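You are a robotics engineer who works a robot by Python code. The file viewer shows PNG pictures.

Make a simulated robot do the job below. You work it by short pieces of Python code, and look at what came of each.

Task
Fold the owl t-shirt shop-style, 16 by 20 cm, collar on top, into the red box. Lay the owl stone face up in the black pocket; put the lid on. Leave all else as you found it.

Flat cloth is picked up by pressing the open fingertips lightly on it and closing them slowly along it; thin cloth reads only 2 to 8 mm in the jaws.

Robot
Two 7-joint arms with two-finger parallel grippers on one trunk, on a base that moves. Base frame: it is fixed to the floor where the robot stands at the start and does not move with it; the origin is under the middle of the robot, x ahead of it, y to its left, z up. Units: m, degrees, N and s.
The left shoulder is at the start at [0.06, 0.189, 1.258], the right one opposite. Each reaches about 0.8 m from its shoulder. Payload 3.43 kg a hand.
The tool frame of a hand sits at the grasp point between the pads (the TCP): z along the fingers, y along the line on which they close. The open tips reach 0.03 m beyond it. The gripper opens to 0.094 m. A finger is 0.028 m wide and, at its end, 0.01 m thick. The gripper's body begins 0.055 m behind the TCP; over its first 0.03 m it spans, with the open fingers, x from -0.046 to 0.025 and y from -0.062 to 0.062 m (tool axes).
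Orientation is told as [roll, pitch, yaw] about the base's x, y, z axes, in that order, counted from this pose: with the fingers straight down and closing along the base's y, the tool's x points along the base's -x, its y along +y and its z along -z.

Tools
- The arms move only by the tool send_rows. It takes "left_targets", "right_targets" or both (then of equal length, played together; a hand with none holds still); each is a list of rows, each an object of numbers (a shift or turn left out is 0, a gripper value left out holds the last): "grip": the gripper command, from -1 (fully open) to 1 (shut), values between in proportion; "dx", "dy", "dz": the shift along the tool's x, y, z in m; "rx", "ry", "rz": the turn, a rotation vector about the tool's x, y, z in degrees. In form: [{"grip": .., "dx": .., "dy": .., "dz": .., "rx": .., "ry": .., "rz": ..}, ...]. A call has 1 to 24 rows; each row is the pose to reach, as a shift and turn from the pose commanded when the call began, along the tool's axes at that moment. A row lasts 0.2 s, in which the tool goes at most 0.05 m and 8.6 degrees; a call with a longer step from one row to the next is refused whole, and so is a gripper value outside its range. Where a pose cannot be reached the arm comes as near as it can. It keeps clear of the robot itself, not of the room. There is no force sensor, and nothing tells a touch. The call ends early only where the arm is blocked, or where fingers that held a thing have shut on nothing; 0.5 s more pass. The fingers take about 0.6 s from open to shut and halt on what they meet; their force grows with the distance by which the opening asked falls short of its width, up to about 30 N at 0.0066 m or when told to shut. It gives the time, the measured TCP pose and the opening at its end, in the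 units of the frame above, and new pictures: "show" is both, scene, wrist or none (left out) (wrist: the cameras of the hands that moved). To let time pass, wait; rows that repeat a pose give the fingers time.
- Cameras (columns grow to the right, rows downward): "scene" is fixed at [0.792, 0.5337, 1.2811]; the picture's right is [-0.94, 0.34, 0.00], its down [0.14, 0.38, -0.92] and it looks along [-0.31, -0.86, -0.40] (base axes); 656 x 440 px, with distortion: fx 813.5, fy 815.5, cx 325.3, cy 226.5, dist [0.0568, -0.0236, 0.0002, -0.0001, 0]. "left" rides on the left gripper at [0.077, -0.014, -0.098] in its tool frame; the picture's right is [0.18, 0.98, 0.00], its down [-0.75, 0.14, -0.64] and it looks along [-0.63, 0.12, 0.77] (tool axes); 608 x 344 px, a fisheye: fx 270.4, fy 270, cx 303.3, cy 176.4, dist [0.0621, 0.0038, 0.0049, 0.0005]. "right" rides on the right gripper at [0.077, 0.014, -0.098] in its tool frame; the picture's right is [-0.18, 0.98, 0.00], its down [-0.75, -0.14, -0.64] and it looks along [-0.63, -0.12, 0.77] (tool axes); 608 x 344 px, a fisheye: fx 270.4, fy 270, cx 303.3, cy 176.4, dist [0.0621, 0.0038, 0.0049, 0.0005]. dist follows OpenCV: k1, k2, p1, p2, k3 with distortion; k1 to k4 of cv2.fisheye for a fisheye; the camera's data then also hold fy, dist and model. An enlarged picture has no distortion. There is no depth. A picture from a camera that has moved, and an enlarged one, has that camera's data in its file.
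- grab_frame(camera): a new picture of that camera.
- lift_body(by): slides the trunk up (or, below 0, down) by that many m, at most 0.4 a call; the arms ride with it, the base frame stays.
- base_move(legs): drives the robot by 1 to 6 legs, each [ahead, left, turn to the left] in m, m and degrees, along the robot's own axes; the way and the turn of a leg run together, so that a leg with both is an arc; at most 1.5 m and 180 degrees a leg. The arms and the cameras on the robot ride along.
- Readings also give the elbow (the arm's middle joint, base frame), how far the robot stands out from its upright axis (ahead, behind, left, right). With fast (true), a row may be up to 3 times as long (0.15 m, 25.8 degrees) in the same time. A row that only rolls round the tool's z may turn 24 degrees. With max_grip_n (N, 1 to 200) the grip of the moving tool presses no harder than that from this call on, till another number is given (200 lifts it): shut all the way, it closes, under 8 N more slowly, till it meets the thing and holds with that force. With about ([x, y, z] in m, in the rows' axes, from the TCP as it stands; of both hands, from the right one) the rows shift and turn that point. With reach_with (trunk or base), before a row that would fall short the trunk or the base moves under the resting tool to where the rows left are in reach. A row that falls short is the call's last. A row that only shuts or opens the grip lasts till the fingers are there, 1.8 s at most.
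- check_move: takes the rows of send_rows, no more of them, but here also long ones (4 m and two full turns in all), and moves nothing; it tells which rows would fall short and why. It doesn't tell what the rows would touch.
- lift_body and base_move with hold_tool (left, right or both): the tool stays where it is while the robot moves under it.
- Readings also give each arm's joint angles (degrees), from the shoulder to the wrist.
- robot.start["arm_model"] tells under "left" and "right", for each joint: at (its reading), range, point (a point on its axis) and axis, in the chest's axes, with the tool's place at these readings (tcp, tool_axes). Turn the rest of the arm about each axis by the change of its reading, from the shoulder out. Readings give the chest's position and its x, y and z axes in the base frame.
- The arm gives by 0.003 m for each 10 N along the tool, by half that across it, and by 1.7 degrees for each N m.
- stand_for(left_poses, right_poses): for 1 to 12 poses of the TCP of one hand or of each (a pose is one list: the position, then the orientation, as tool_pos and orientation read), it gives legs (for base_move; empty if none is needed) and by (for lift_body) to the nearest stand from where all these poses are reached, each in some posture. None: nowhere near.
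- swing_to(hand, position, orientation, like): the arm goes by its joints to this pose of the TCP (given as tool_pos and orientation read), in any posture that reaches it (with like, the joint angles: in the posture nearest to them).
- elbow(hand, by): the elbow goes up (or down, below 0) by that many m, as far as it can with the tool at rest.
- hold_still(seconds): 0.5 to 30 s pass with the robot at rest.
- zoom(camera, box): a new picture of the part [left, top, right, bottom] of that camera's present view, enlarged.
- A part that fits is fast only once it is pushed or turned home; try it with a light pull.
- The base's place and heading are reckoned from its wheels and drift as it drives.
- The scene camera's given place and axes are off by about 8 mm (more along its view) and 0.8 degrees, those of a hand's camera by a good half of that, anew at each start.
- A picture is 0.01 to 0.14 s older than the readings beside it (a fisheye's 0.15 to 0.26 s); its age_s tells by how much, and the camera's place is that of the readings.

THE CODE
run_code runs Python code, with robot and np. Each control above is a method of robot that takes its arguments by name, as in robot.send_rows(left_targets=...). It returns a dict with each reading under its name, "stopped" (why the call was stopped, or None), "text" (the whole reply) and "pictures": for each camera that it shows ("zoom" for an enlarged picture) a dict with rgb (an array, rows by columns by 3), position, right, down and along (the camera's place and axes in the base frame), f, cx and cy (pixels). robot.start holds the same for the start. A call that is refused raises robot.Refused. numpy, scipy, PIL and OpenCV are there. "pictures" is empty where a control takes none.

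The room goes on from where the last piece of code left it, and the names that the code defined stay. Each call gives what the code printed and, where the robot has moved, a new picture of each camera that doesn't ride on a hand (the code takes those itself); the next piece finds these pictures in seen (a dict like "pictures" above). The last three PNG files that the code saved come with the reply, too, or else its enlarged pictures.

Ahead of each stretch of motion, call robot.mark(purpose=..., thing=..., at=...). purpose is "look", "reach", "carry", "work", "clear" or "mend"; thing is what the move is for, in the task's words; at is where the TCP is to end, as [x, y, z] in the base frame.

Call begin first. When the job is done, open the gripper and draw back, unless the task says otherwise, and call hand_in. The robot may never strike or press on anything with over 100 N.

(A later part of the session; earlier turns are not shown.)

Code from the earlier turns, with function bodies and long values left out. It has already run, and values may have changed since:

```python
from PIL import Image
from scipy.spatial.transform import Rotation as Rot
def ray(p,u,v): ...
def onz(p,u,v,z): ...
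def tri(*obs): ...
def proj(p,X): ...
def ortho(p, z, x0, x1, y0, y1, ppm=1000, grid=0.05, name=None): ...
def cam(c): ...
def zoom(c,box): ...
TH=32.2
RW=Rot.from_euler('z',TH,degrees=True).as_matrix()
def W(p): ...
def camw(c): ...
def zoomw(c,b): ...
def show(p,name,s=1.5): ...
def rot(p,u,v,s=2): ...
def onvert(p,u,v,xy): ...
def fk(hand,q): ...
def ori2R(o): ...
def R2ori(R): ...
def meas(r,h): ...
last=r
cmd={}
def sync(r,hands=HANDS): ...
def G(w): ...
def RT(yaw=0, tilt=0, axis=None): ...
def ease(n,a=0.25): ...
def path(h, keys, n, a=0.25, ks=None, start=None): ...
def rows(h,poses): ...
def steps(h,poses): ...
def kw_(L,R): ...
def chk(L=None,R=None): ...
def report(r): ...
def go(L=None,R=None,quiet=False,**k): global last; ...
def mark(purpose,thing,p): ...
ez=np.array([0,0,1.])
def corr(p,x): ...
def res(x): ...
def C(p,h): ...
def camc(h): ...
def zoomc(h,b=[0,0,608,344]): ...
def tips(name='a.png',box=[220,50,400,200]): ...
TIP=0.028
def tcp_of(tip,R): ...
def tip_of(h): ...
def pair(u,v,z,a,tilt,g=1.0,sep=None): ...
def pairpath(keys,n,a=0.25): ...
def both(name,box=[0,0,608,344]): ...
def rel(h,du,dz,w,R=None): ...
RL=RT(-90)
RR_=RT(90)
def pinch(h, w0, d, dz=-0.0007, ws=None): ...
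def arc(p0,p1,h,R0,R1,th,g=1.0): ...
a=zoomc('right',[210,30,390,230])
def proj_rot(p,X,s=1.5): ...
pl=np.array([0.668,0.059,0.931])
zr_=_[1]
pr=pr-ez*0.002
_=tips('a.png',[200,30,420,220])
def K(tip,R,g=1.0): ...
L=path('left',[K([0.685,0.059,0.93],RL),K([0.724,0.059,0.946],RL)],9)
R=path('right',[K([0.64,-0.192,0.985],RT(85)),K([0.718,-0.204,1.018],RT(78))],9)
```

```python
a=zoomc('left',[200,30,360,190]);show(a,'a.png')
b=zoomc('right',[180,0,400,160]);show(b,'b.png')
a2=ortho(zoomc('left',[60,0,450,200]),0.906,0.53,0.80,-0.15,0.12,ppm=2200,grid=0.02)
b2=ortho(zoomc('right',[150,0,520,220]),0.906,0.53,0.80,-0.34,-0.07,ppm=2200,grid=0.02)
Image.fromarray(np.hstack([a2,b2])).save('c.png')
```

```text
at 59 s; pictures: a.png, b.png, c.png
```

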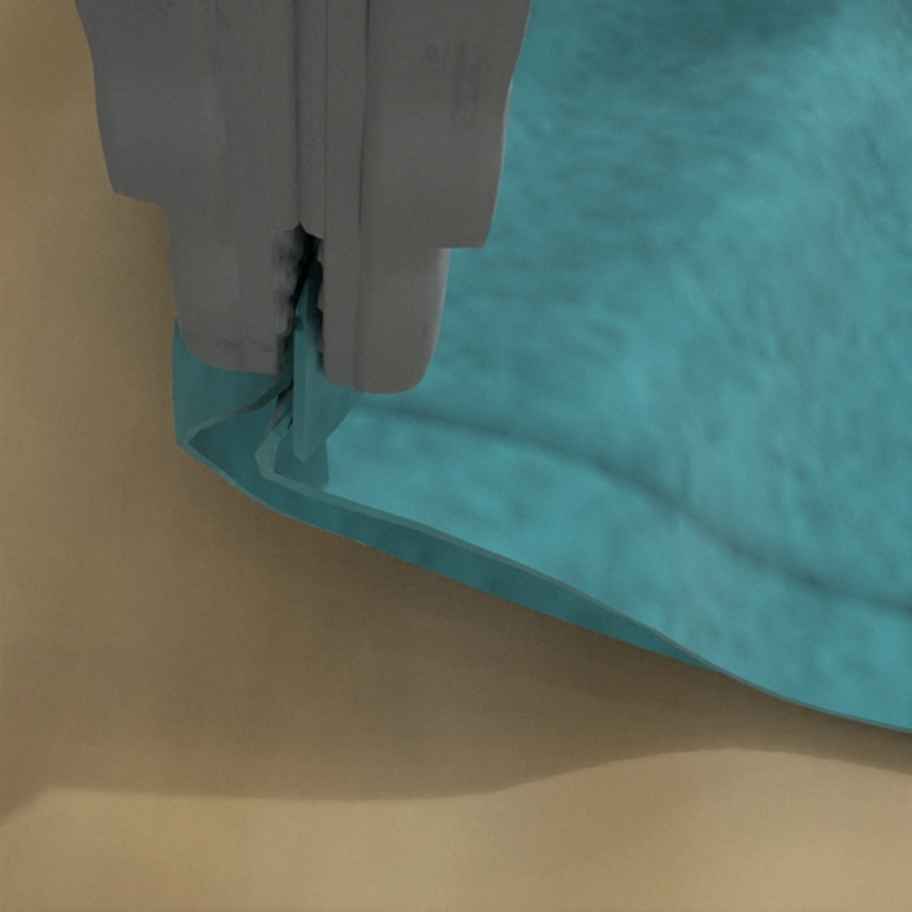

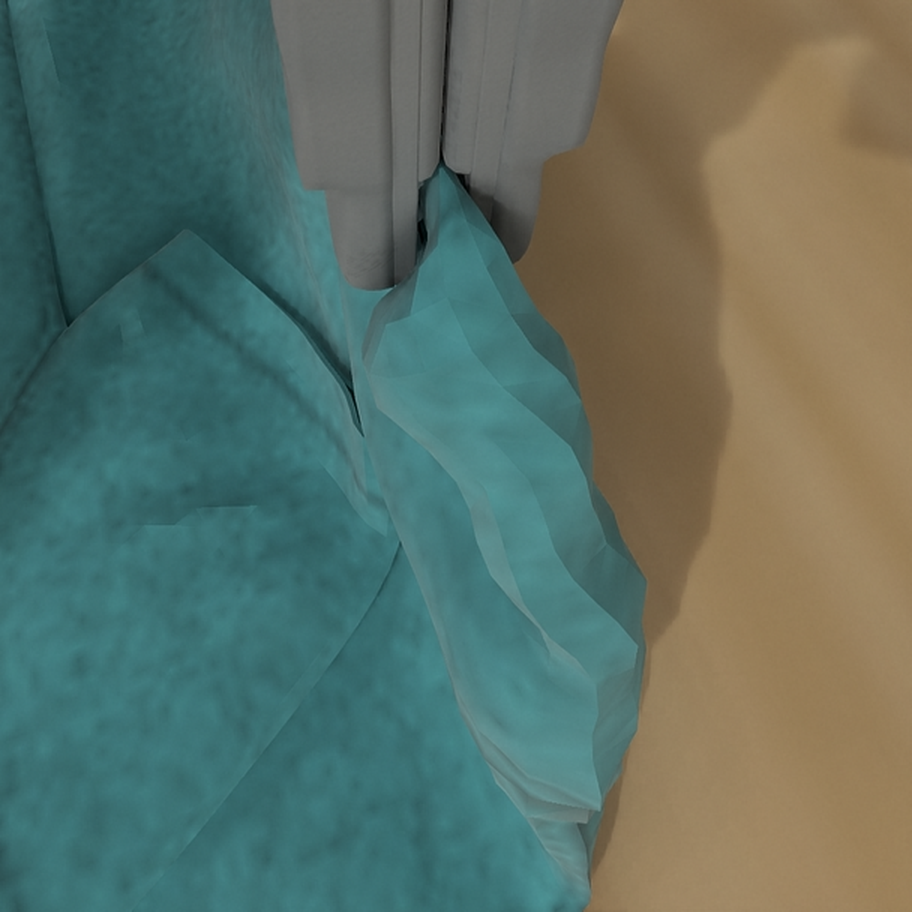

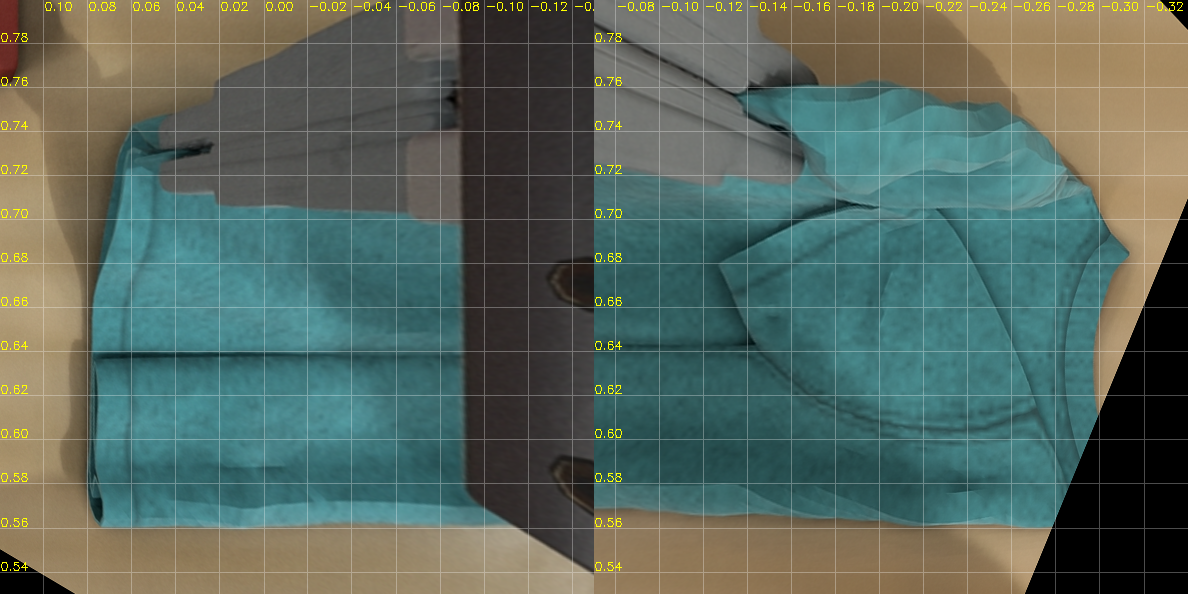

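```python
L=path('left',[K([0.702,0.059,0.93],RL),K([0.686,0.059,0.908],RL)],10)
R=path('right',[K([0.660,-0.205,0.985],RT(72)),K([0.626,-0.205,0.924],RT(66))],10)
mark('mend','owl t-shirt',R[-1][0])
r=go(L,R)
def strip(name,z=0.908):
    a2=ortho(zoomc('left',[60,0,450,200]),z,0.53,0.80,-0.15,0.12,ppm=2200,grid=0.02)
    b2=ortho(zoomc('right',[100,0,480,220]),z,0.53,0.80,-0.34,-0.07,ppm=2200,grid=0.02)
    Image.fromarray(np.hstack([a2,b2])).save(name)
both('a.png');strip('b.png');_=tips('c.png',[200,30,420,220])
```

```text
left pos [0.6848 0.0588 0.9369] err mm [-1.2 -0.2  0.9] ori [  0.   -0.2 -90.1] rerr 0.2 w 0.0031 q [-2.9, 45.9, 14.7, 113.5, 2.1, 5.8, -89.3]
right pos [ 0.6252 -0.2043  0.9533] err mm [-0.8  0.7  1.3] ori [ 0.   0.  66.1] rerr 0.1 w 0.0049 q [-19.6, 41.1, 14.9, 124.3, 4.2, -0.3, -50.8]
t 61.0 stopped None chest [ 0.2934 -0.1122  1.2497]
at 61 s; pictures: scene, a.png, b.png, c.png
```

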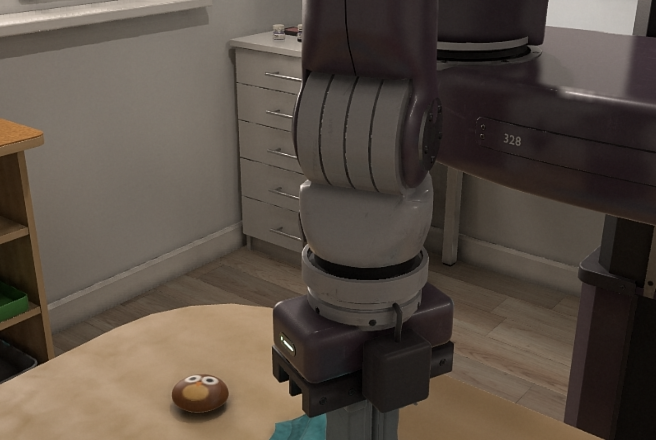

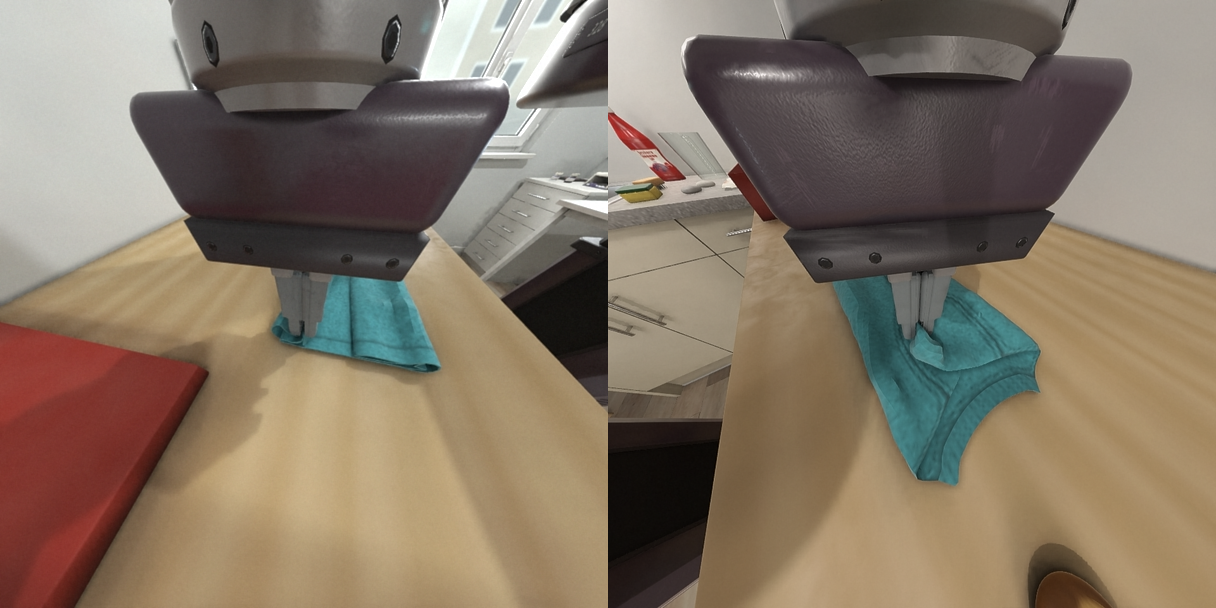

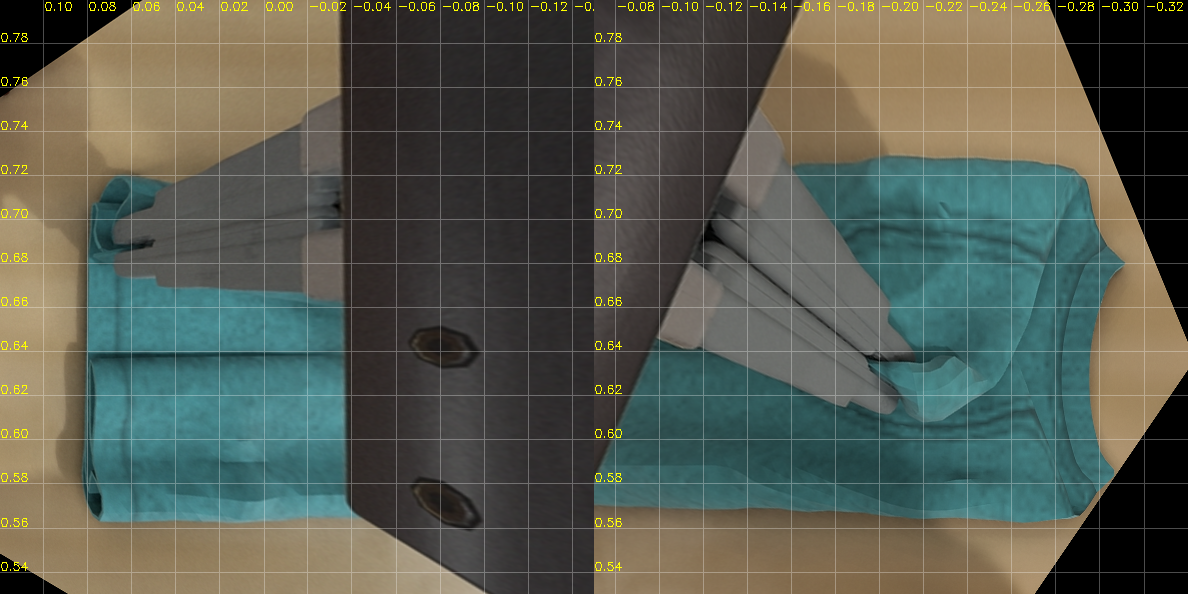

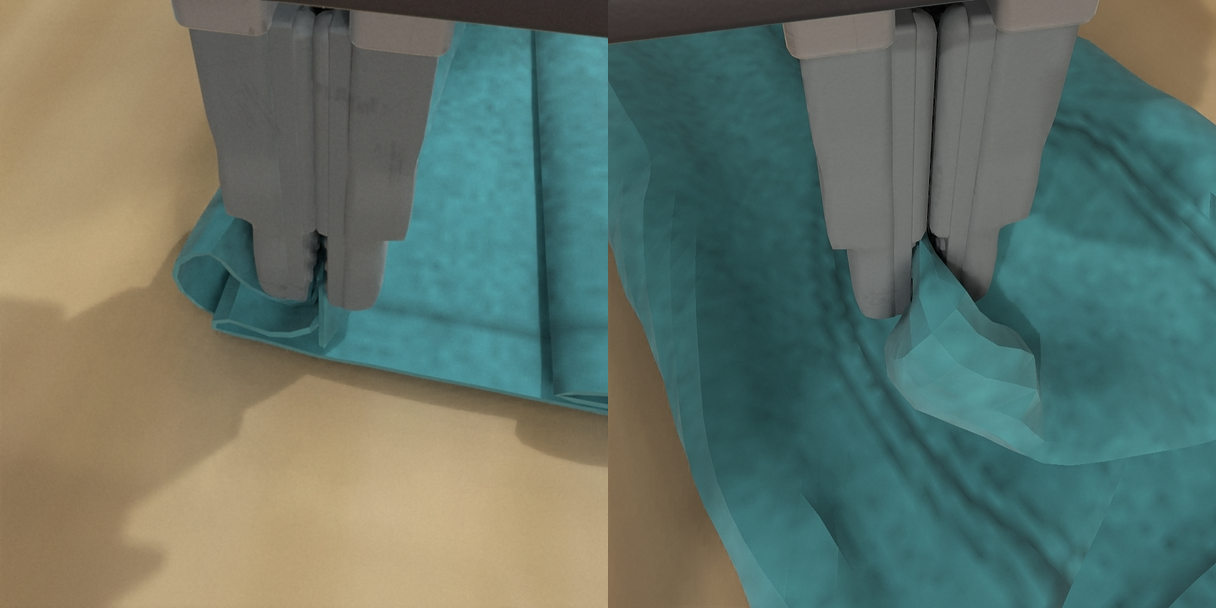

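```python
def relv(h,d,s,dz,w): return (cmd[h]['p']+np.array(d,float)*s+ez*dz,cmd[h]['R'],G(w))
dR=[-0.914,0.407,0];dL=[-1,0,0]
mark('clear','owl t-shirt',cmd['right']['p']+[-0.03,0.015,0.07])
L=[relv('left',dL,*k) for k in [(0.003,0,0.02),(0.010,0,0.03),(0.018,0.001,0.03),(0.026,0.004,0.03),(0.030,0.015,0.03),(0.030,0.04,0.03),(0.026,0.07,0.03)]]
R=[relv('right',dR,*k) for k in [(0.003,0,0.02),(0.010,0.001,0.03),(0.022,0.002,0.03),(0.034,0.003,0.03),(0.042,0.012,0.03),(0.042,0.04,0.03),(0.036,0.07,0.03)]]
r=go(L,R)
both('a.png');strip('b.png');_=tips('c.png',[200,30,420,220])
```

```text
left pos [0.6581 0.0591 1.0068] err mm [-1.9  0.1  0.8] ori [  0.   -0.3 -90.1] rerr 0.3 w 0.0302 q [-3.0, 31.7, 13.7, 123.7, 1.4, 10.8, -88.4]
right pos [ 0.5914 -0.1903  1.0228] err mm [-1.7  0.1  0.8] ori [ 0.1  0.  66.2] rerr 0.2 w 0.0299 q [-24.9, 25.7, 14.1, 133.4, 0.1, 6.8, -41.4]
t 63.3 stopped None chest [ 0.2924 -0.1126  1.2497]
at 63 s; pictures: scene, a.png, b.png, c.png
```

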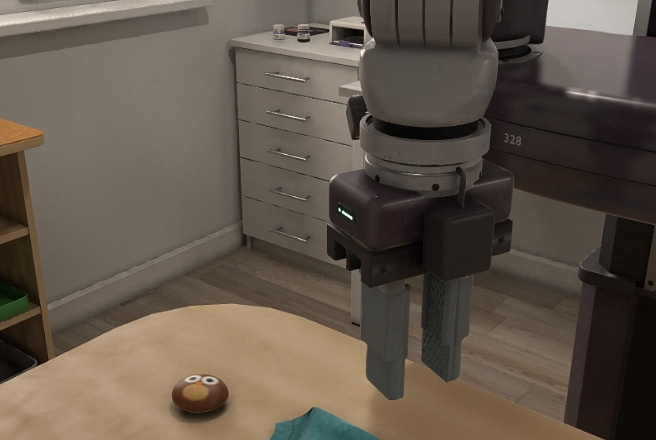

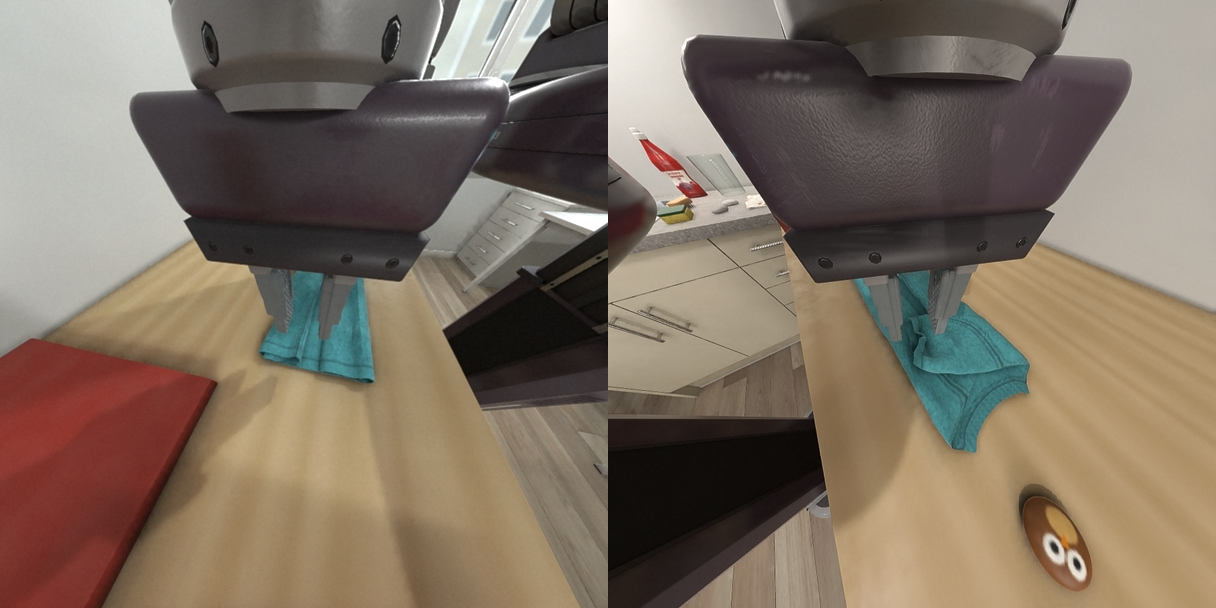

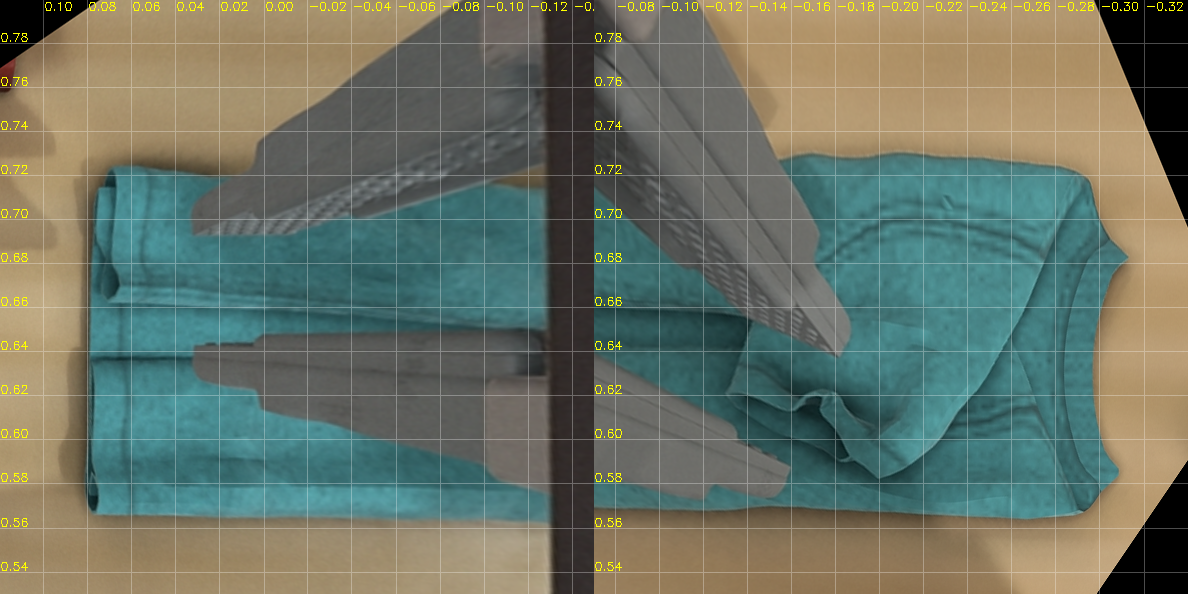

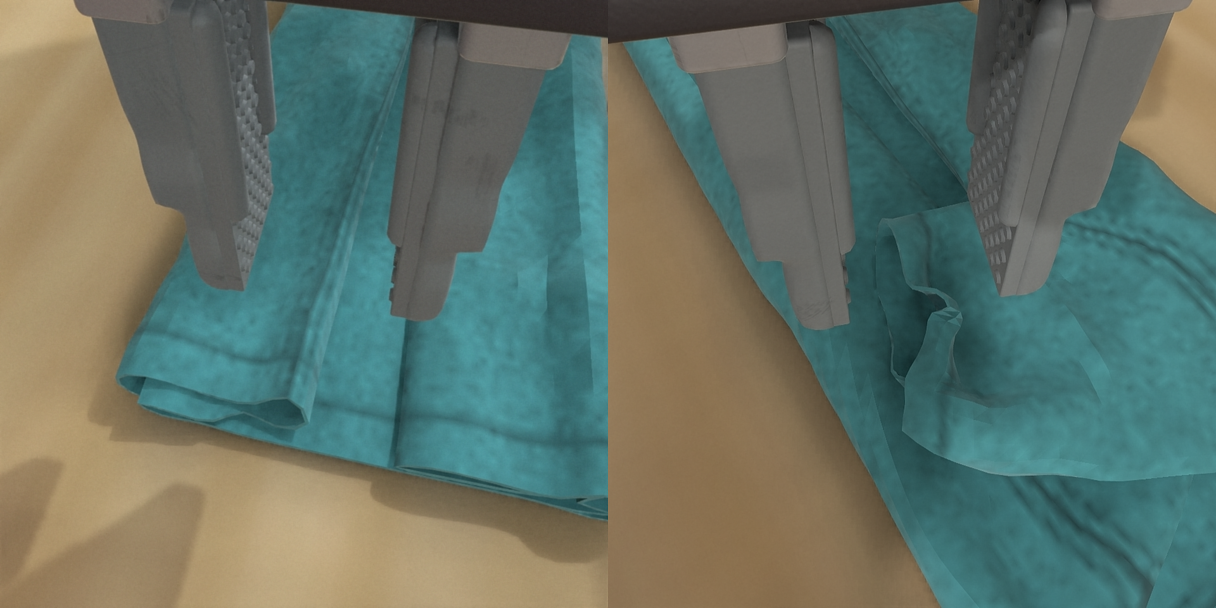

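```python
RFar=RT(-179.9);RNear=RT(0)
pl=np.array([0.713,-0.274,0.93]);pr=np.array([0.574,-0.274,0.935])
g=G(0.032)
L=path('left',[(np.array([0.72,-0.08,1.03]),RT(-135),g),(pl+ez*0.05,RFar,g)],14);R=path('right',[(np.array([0.58,-0.25,1.03]),RT(25),g),(pr+ez*0.05,RNear,g)],14)
chk(L,R)
L2_=L+[(pl,RFar,g)];R2_=R+[(pr,RNear,g)]
for th in (30,60,90,120,150,180):
    L2_.append(arc(pl+[0,0,-TIP],np.array([0.713,0.06,0.92]),0.15,RFar,RFar,th));R2_.append(arc(pr+[0,0,-TIP],np.array([0.574,0.06,0.925]),0.15,RNear,RNear,th))
chk(L2_,R2_)
```

```text
steps [(np.float64(0.0369), np.float64(7.84)), (np.float64(0.0129), np.float64(5.75))]
every row is in reach
steps [(np.float64(0.087), np.float64(7.84)), (np.float64(0.087), np.float64(5.75))]
left hand would fall short: row 21 (row 21: the arm would meet the other arm; short by 0.068 m and 0.0 degrees; the last pose is in reach with the trunk moved by 0.05 m; with reach_with the robot looks for a place from which the rows are in reach)
right hand would fall short: row 21 (row 21: the arm would meet the other arm; short by 0.048 m and 0.0 degrees; another posture of the arm reaches the last pose; with reach_with the robot looks for a place from which the rows are in reach)
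at 63 s; pictures: scene
```

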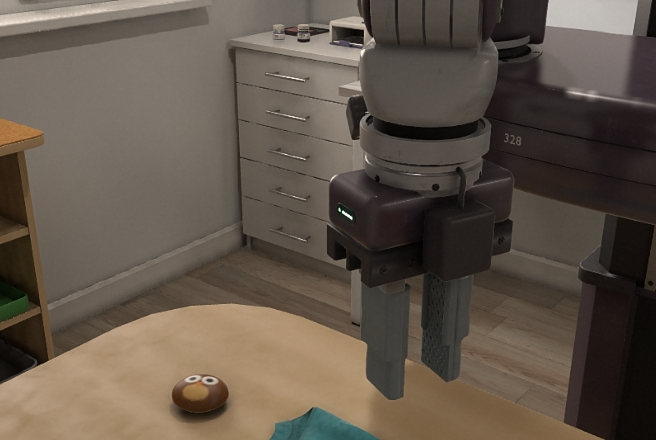

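```python
def stand_now():
    x,y,hd=last['robot x, y, heading'];p=RW.T@np.array([x,y,0]);return np.array([p[0],p[1],hd-TH])
def Tst(s): return Rot.from_euler('z',s[2],degrees=True).as_matrix(),np.array([s[0],s[1],0.])
def emu(s,L,R,dz=0):
    Ra,ta=Tst(stand_now());Rb,tb=Tst(s)
    f=lambda P:[(Ra@Rb.T@(np.array(p)-tb)+ta-ez*dz,Ra@Rb.T@Q,g) for p,Q,g in P] if P else None
    t=robot.check_move(**kw_(f(L),f(R)))['text'];print(s,dz,t[:330].replace('\n',' | '))
print(stand_now())
Lk=[(np.array([0.72,-0.08,1.03]),RT(-135),g),(pl+ez*0.05,RFar,g),(pl,RFar,g)];Rk=[(np.array([0.58,-0.25,1.03]),RT(25),g),(pr+ez*0.05,RNear,g),(pr,RNear,g)]
for th in (30,60,90,120,150,180):
    Lk.append(arc(pl+[0,0,-TIP],np.array([0.713,0.06,0.92]),0.15,RFar,RFar,th));Rk.append(arc(pr+[0,0,-TIP],np.array([0.574,0.06,0.925]),0.15,RNear,RNear,th))
Lk+= [(np.array([0.713,0.07,1.0]),RFar,g),(np.array([0.713,-0.1,1.0]),RFar,g),(np.array([0.713,-0.1,0.93]),RFar,g)]
Rk+= [(np.array([0.574,0.07,1.0]),RNear,g),(np.array([0.574,-0.1,1.0]),RNear,g),(np.array([0.574,-0.1,0.93]),RNear,g)]
for s in [(0.29,-0.05,0),(0.32,-0.02,0),(0.29,-0.02,-10),(0.29,0.0,-20),(0.29,0.03,-25),(0.30,0.05,-30),(0.30,0.08,-40)]:
    emu(s,Lk,Rk)
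```

```text
[ 0.2881 -0.1135  0.1   ]
(0.29, -0.05, 0) 0 left hand would fall short: row 12 (row 12: the arm would meet the other arm; short by 0.058 m and 0.0 degrees; another posture of the arm reaches the last pose; with reach_with the robot looks for a place from which the rows are in reach)
(0.32, -0.02, 0) 0 right hand would fall short: row 3, 4, 5, 6, 7, 8, 9, 10, 11, 12 (row 3: the arm would meet the robot's body; short by 0.046 m and 1.0 degrees; another posture of the arm reaches the last pose; with reach_with the robot looks for a place from which the rows are in reach)
(0.29, -0.02, -10) 0 right hand would fall short: row 8, 9, 10, 11 (row 8: the arm would meet the robot's body; short by 0.012 m and 0.0 degrees; another posture of the arm reaches the last pose; with reach_with the robot looks for a place from which the rows are in reach)
(0.29, 0.0, -20) 0 right hand would fall short: row 8, 9, 10, 11 (row 8: the arm would meet the robot's body; short by 0.026 m and 0.0 degrees; another posture of the arm reaches the last pose; with reach_with the robot looks for a place from which the rows are in reach)
(0.29, 0.03, -25) 0 right hand would fall short: row 8, 9, 10, 11 (row 8: the arm would meet the robot's body; short by 0.022 m and 0.0 degrees; another posture of the arm reaches the last pose; with reach_with the robot looks for a place from which the rows are in reach)
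(0.3, 0.05, -30) 0 right hand would fall short: row 8, 9, 10, 11 (row 8: the arm would meet the robot's body; short by 0.031 m and 0.0 degrees; another posture of the arm reaches the last pose; with reach_with the robot looks for a place from which the rows are in reach)
(0.3, 0.08, -40) 0 right hand would fall short: row 8, 9, 10, 11 (row 8: the arm would meet the robot's body; short by 0.03 m and 0.0 degrees; another posture of the arm reaches the last pose; with reach_with the robot looks for a place from which the rows are in reach)
at 63 s; pictures: scene
```

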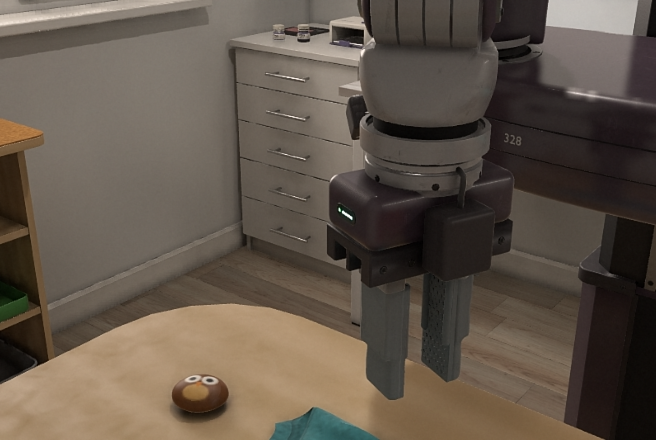

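```python
for s,dz in [((0.2881,-0.1135,0.1),0.08),((0.2881,-0.1135,0.1),0.14),((0.29,-0.05,0),0.08),((0.29,-0.02,-10),0.08),((0.29,0.0,-20),0.08),((0.26,-0.02,-20),0.0),((0.27,0.0,-25),0.05),((0.26,0.03,-35),0.0)]:
    emu(s,Lk,Rk,dz)
```

```text
(0.2881, -0.1135, 0.1) 0.08 left hand would fall short: row 8, 10 (row 8: the arm would meet the other arm; short by 0.061 m and 0.0 degrees; another posture of the arm reaches the last pose; with reach_with the robot looks for a place from which the rows are in reach)
(0.2881, -0.1135, 0.1) 0.14 left hand would fall short: row 2, 5, 8 (row 2: the arm would meet the other arm; short by 0.01 m and 2.0 degrees; another posture of the arm reaches the last pose; with reach_with the robot looks for a place from which the rows are in reach)
(0.29, -0.05, 0) 0.08 left hand would fall short: row 9, 11, 12 (row 9: the arm would meet the other arm; short by 0.008 m and 0.0 degrees; another posture of the arm reaches the last pose; with reach_with the robot looks for a place from which the rows are in reach) | right hand would fall short: row 9 (row 9: the arm would meet the other arm; short b
(0.29, -0.02, -10) 0.08 left hand would fall short: row 11, 12 (row 11: the arm would meet the other arm; short by 0.1 m and 0.0 degrees; another posture of the arm reaches the last pose; with reach_with the robot looks for a place from which the rows are in reach) | right hand would fall short: row 8 (row 8: the arm would meet the other arm; short by 0.
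(0.29, 0.0, -20) 0.08 right hand would fall short: row 8, 9, 10, 11 (row 8: the arm would meet the robot's body; short by 0.06 m and 0.0 degrees; another posture of the arm reaches the last pose; with reach_with the robot looks for a place from which the rows are in reach)
(0.26, -0.02, -20) 0.0 right hand would fall short: row 9, 10 (row 9: the arm would meet the robot's body; short by 0.014 m and 0.0 degrees; another posture of the arm reaches the last pose; with reach_with the robot looks for a place from which the rows are in reach)
(0.27, 0.0, -25) 0.05 right hand would fall short: row 8, 9, 10, 11 (row 8: the arm would meet the robot's body; short by 0.029 m and 0.0 degrees; another posture of the arm reaches the last pose; with reach_with the robot looks for a place from which the rows are in reach)
(0.26, 0.03, -35) 0.0 right hand would fall short: row 8, 9, 10, 11 (row 8: the arm would meet the robot's body; short by 0.017 m and 0.0 degrees; another posture of the arm reaches the last pose; with reach_with the robot looks for a place from which the rows are in reach)
at 63 s; pictures: scene
```

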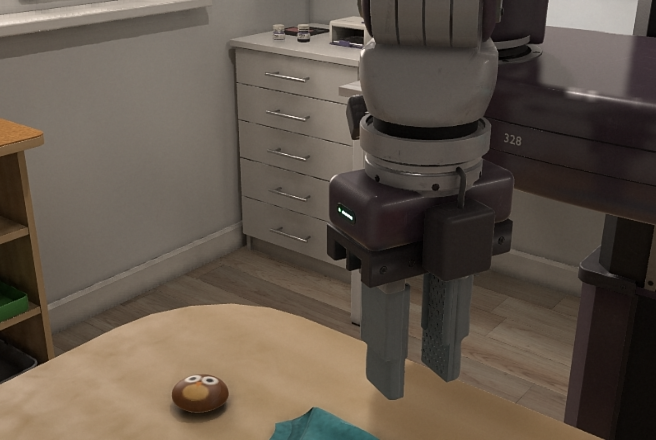

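```python
def foldkeys(tl,tr=0,ths=(30,60,90,110,130,150,165,180)):
    Lk=[(np.array([0.72,-0.08,1.03]),RT(-135),g),(pl+ez*0.05,RFar,g),(pl,RFar,g)];Rk=[(np.array([0.58,-0.25,1.03]),RT(25),g),(pr+ez*0.05,RNear,g),(pr,RNear,g)]
    Re=RT(-179.9,tl,[-1,0]);Rr=RT(0,tr,[0,1])
    for th in ths:
        Lk.append(arc(pl+[0,0,-TIP],np.array([0.713,0.06,0.92]),0.15,RFar,Re,th));Rk.append(arc(pr+[0,0,-TIP],np.array([0.574,0.06,0.925]),0.15,RNear,Rr,th))
    Lk+=[K([0.713,0.09,0.92],Re,g),K([0.713,0.07,0.98],Re,g),K([0.713,-0.02,0.98],RT(-179.9,tl/2,[-1,0]),g),K([0.713,-0.1,0.97],RFar,g),K([0.713,-0.1,0.905],RFar,g)]
    Rk+=[K([0.574,0.09,0.92],Rr,g),K([0.574,0.07,0.98],Rr,g),K([0.574,-0.02,0.98],RNear,g),K([0.574,-0.1,0.97],RNear,g),K([0.574,-0.1,0.905],RNear,g)]
    return Lk,Rk
for tl,tr in [(6,0),(10,0),(15,0),(20,0),(10,10)]:
    print(tl,tr,end=' ');emu(stand_now(),*foldkeys(tl,tr))
for tl,tr in [(0,0),(8,0)]:
    print(tl,tr,end=' ');emu((0.285,-0.05,0),*foldkeys(tl,tr))
```

```text
6 0 [ 0.2881 -0.1135  0.1   ] 0 left hand would fall short: row 9, 10, 12, 13 (row 9: the arm would meet the other arm; short by 0.01 m and 1.0 degrees; another posture of the arm reaches the last pose; with reach_with the robot looks for a place from which the rows are in reach) | right hand would fall short: row 10 (row 10: the arm would meet the other arm; sh
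10 0 [ 0.2881 -0.1135  0.1   ] 0 left hand would fall short: row 9, 10, 11, 12, 13 (row 9: joint 7 at its end (1 is at the shoulder); short by 0.026 m and 1.0 degrees; another posture of the arm reaches the last pose; with reach_with the robot looks for a place from which the rows are in reach) | right hand would fall short: row 11 (row 11: the arm would meet the
15 0 [ 0.2881 -0.1135  0.1   ] 0 left hand would fall short: row 9, 10, 11, 12, 13 (row 9: joint 6, 7 at its end (1 is at the shoulder); short by 0.019 m and 1.0 degrees; another posture of the arm reaches the last pose; with reach_with the robot looks for a place from which the rows are in reach) | right hand would fall short: row 10, 13 (row 10: the arm would m
20 0 [ 0.2881 -0.1135  0.1   ] 0 left hand would fall short: row 9, 10, 11, 12, 13, 16 (row 9: joint 6, 7 at its end (1 is at the shoulder); short by 0.02 m and 2.0 degrees; another posture of the arm reaches the last pose; with reach_with the robot looks for a place from which the rows are in reach)
10 10 [ 0.2881 -0.1135  0.1   ] 0 left hand would fall short: row 10, 12, 13 (row 10: joint 7 at its end (1 is at the shoulder); short by 0.021 m and 2.0 degrees; another posture of the arm reaches the last pose; with reach_with the robot looks for a place from which the rows are in reach)
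0 0 (0.285, -0.05, 0) 0 left hand would fall short: row 16 (row 16: the arm would meet the other arm; short by 0.027 m and 0.0 degrees; another posture of the arm reaches the last pose; with reach_with the robot looks for a place from which the rows are in reach)
8 0 (0.285, -0.05, 0) 0 left hand would fall short: row 12, 16 (row 12: joint 7 at its end (1 is at the shoulder); short by 0.016 m and 0.0 degrees; another posture of the arm reaches the last pose; with reach_with the robot looks for a place from which the rows are in reach)
at 63 s; pictures: scene
```

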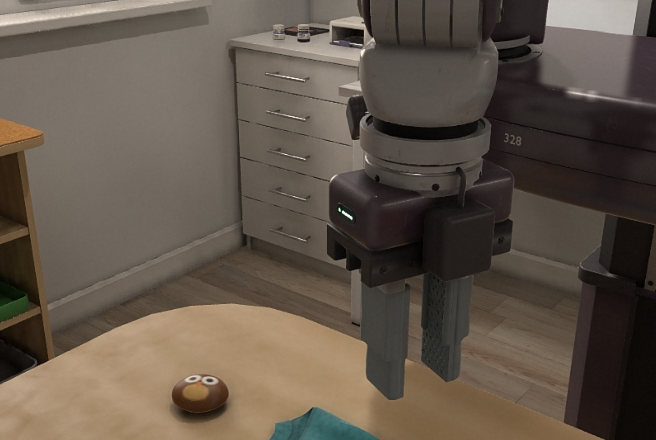

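```python
RFar0=RT(-185);RFar1=RT(-175)
def foldkeys2():
    Lk=[(np.array([0.72,-0.08,1.03]),RT(-135),g),(pl+ez*0.05,RFar0,g),(pl,RFar0,g)];Rk=[(np.array([0.58,-0.25,1.03]),RT(25),g),(pr+ez*0.05,RNear,g),(pr,RNear,g)]
    for th in (20,40,60,75,90,105,120,135,150,165,180):
        Lk.append(arc(pl+[0,0,-TIP],np.array([0.713,0.025,0.92]),0.135,RFar0,RFar1,th));Rk.append(arc(pr+[0,0,-TIP],np.array([0.574,0.025,0.925]),0.135,RNear,RNear,th))
    Lk+=[K([0.713,0.075,0.92],RFar1,g),K([0.713,0.07,0.98],RFar1,g),K([0.713,-0.02,0.98],RFar,g),K([0.713,-0.1,0.97],RFar,g),K([0.713,-0.1,0.905],RFar,g)]
    Rk+=[K([0.574,0.075,0.92],RNear,g),K([0.574,0.07,0.98],RNear,g),K([0.574,-0.02,0.98],RNear,g),K([0.574,-0.1,0.97],RNear,g),K([0.574,-0.1,0.905],RNear,g)]
    return Lk,Rk
for s in [(0.285,-0.05,0),(0.278,-0.055,0),(0.275,-0.06,-5),(0.27,-0.05,-10),(0.26,-0.05,-15)]:
    emu(s,*foldkeys2())
```

```text
(0.285, -0.05, 0) 0 left hand would fall short: row 19 (row 19: the arm would meet the other arm; short by 0.015 m and 0.0 degrees; another posture of the arm reaches the last pose; with reach_with the robot looks for a place from which the rows are in reach)
(0.278, -0.055, 0) 0 left hand would fall short: row 19 (row 19: the arm would meet the other arm; short by 0.042 m and 0.0 degrees; another posture of the arm reaches the last pose; with reach_with the robot looks for a place from which the rows are in reach)
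(0.275, -0.06, -5) 0 left hand would fall short: row 19 (row 19: the arm would meet the other arm; short by 0.032 m and 0.0 degrees; another posture of the arm reaches the last pose; with reach_with the robot looks for a place from which the rows are in reach)
(0.27, -0.05, -10) 0 left hand would fall short: row 19 (row 19: the arm would meet the other arm; short by 0.009 m and 0.0 degrees; another posture of the arm reaches the last pose; with reach_with the robot looks for a place from which the rows are in reach)
(0.26, -0.05, -15) 0 every row is in reach
at 63 s; pictures: scene
```

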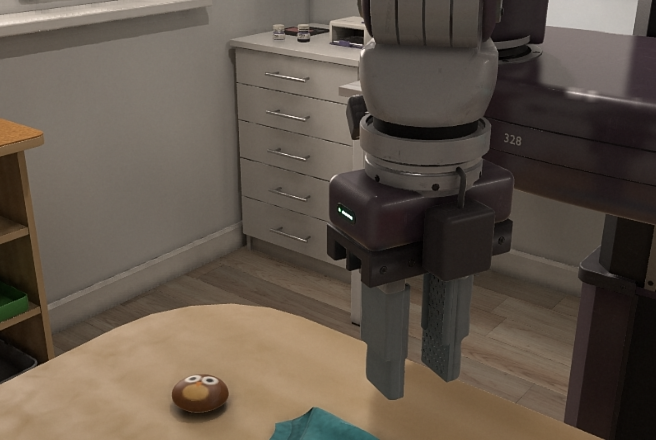

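```python
for s in [(0.26,-0.04,-16),(0.265,-0.045,-16),(0.255,-0.045,-18),(0.255,-0.035,-20),(0.26,-0.045,-17)]:
    emu(s,*foldkeys2())
```

```text
(0.26, -0.04, -16) 0 every row is in reach
(0.265, -0.045, -16) 0 right hand would fall short: row 15, 16 (row 15: the arm would meet the robot's body; short by 0.021 m and 0.0 degrees; another posture of the arm reaches the last pose; with reach_with the robot looks for a place from which the rows are in reach)
(0.255, -0.045, -18) 0 right hand would fall short: row 15, 16 (row 15: the arm would meet the other arm; short by 0.008 m and 0.0 degrees; another posture of the arm reaches the last pose; with reach_with the robot looks for a place from which the rows are in reach)
(0.255, -0.035, -20) 0 right hand would fall short: row 15, 16 (row 15: the arm would meet the robot's body; short by 0.021 m and 0.0 degrees; another posture of the arm reaches the last pose; with reach_with the robot looks for a place from which the rows are in reach)
(0.26, -0.045, -17) 0 right hand would fall short: row 15, 16 (row 15: the arm would meet the other arm; short by 0.014 m and 0.0 degrees; another posture of the arm reaches the last pose; with reach_with the robot looks for a place from which the rows are in reach)
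at 63 s; pictures: scene
```

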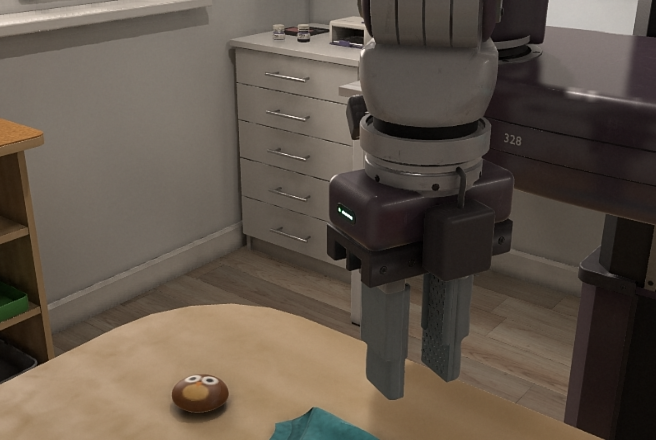

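```python
def drive(s,**k):
    global last
    c=stand_now();Rc,tc=Tst(c);d=Rc.T@(np.array([s[0],s[1],0])-tc);t=np.radians(s[2]-c[2])
    if abs(t)>1e-3: al=np.linalg.solve(np.array([[np.sin(t),-(1-np.cos(t))],[1-np.cos(t),np.sin(t)]])/t,d[:2])
    else: al=d[:2]
    r=robot.base_move(legs=[[float(al[0]),float(al[1]),float(np.degrees(t))]],**k);last=r;sync(r);print('stand',stand_now(),r['stopped']);return r
mark('reach','owl t-shirt',pl+ez*0.05)
r=drive((0.258,-0.042,-14.5));report(r)
L=path('left',[(np.array([0.705,-0.12,1.025]),RT(-145),g),(pl+ez*0.065,RFar0,g)],13);R=path('right',[(pr+ez*0.06,RNear,g)],13)
chk(L,R)
r=go(L,R)
both('a.png');L6=camc('left');R6=camc('right')
a=ortho(zoomc('left'),0.906,0.53,0.76,-0.42,0.1,ppm=2000,grid=0.02);b=ortho(zoomc('right'),0.906,0.53,0.76,-0.42,0.1,ppm=2000,grid=0.02)
Image.fromarray(np.vstack([a,b])).save('b.png')
```

```text
stand [  0.2619  -0.0395 -14.8   ] None
left pos [0.6591 0.0337 1.0068] err mm [0. 0. 0.] ori [   0.    -0.3 -104.8] rerr 0.0 w 0.0302 q [-3.0, 31.7, 13.7, 123.7, 1.4, 10.8, -88.5]
right pos [ 0.5309 -0.191   1.0228] err mm [0. 0. 0.] ori [ 0.   0.1 51.5] rerr 0.0 w 0.0299 q [-24.9, 25.6, 14.1, 133.5, 0.1, 6.7, -41.4]
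t 65.0 stopped None chest [ 0.262  -0.0397  1.2498]
steps [(np.float64(0.0306), np.float64(7.53)), (np.float64(0.0092), np.float64(4.83))]
every row is in reach
left pos [ 0.7132 -0.2743  0.9951] err mm [ 0.2 -0.3  0.1] ori [ -0.2  -0.1 174.9] rerr 0.2 w 0.033 q [-34.6, 65.9, -2.1, 67.5, -0.2, 48.8, -135.7]
right pos [ 0.5754 -0.2748  0.9947] err mm [ 1.4 -0.8 -0.3] ori [ 0.   0.1 -0.1] rerr 0.1 w 0.0299 q [-8.1, 33.9, 13.8, 123.4, -0.2, 8.8, -6.3]
t 68.7 stopped None chest [ 0.2623 -0.0418  1.2494]
at 69 s; pictures: scene, a.png, b.png
```

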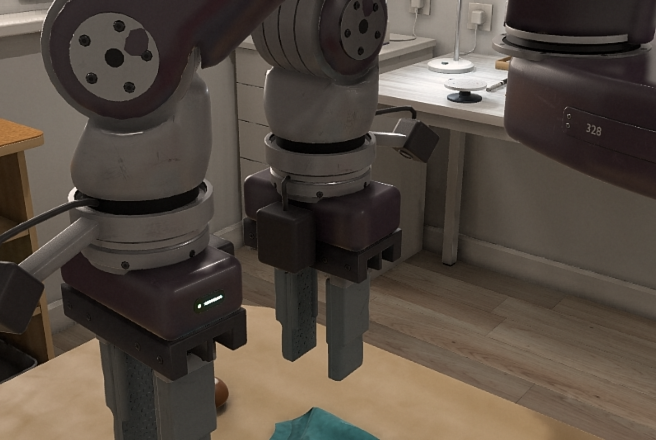

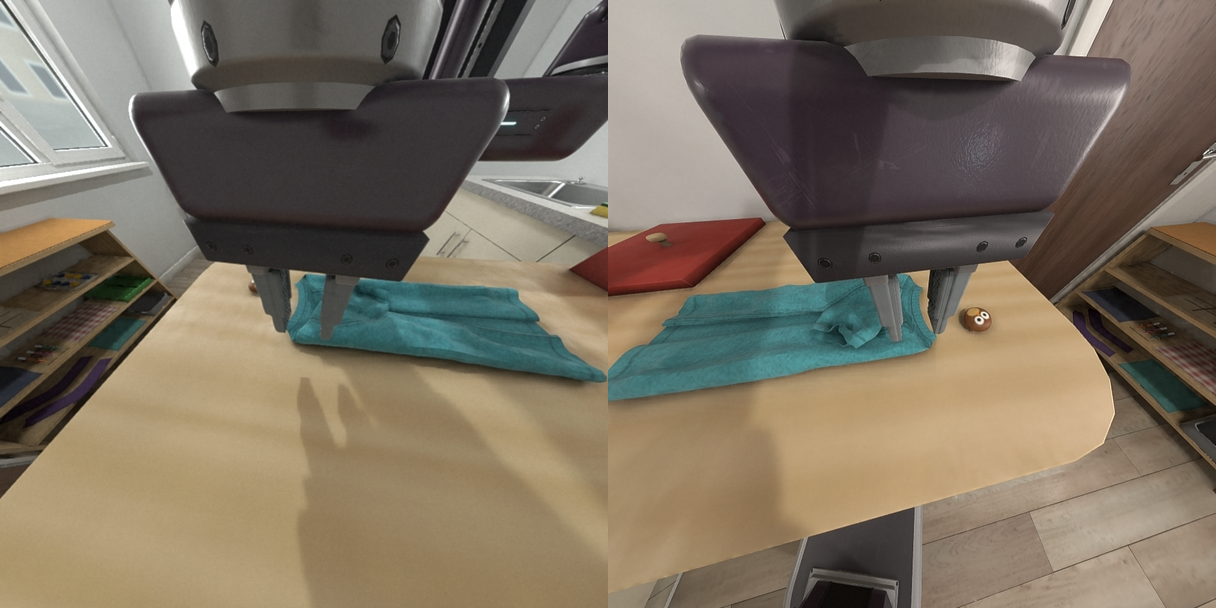

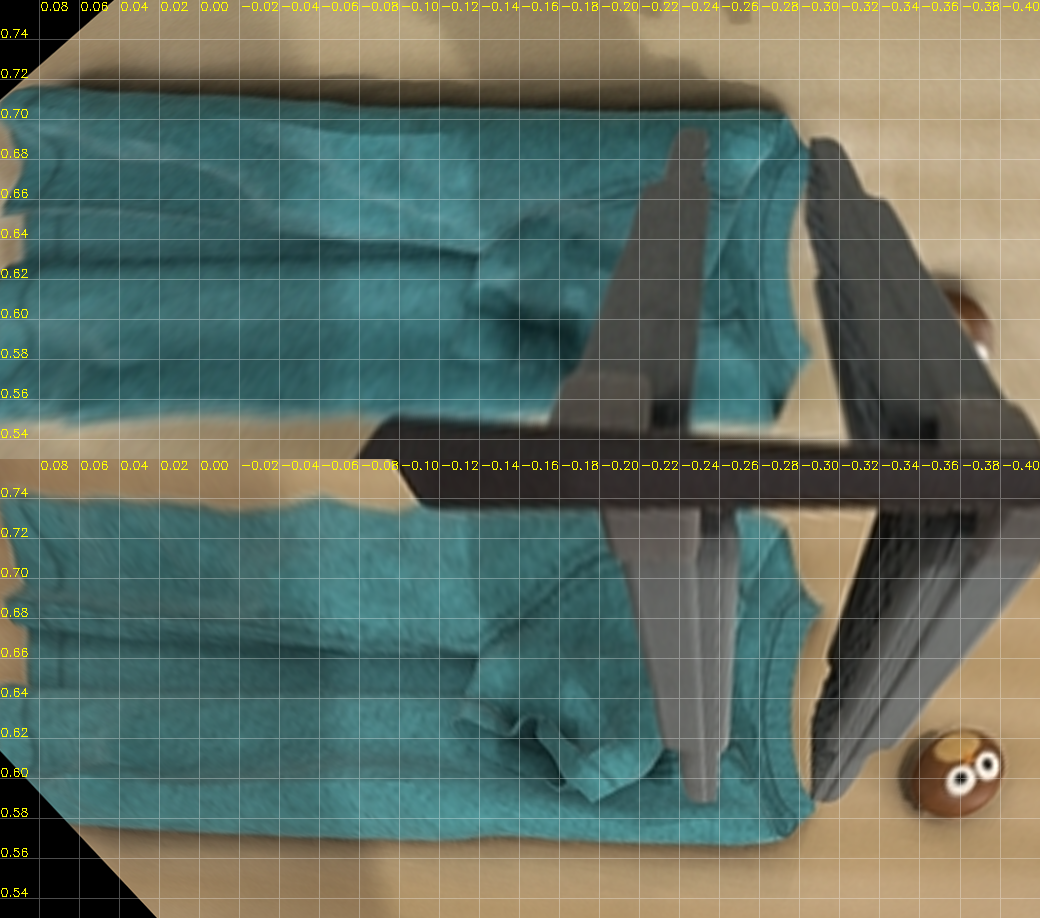

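```python
a=zoomc('left',[230,60,370,230]);b=zoomc('right',[240,60,380,230])
show(a,'a.png');show(b,'b.png')
o1=ortho(a,0.907,0.55,0.74,-0.34,-0.2,ppm=4000,grid=0.01);o2=ortho(b,0.907,0.55,0.74,-0.34,-0.2,ppm=4000,grid=0.01)
Image.fromarray(np.hstack([o1,o2])).save('c.png')
```

```text
at 69 s; pictures: a.png, b.png, c.png
```

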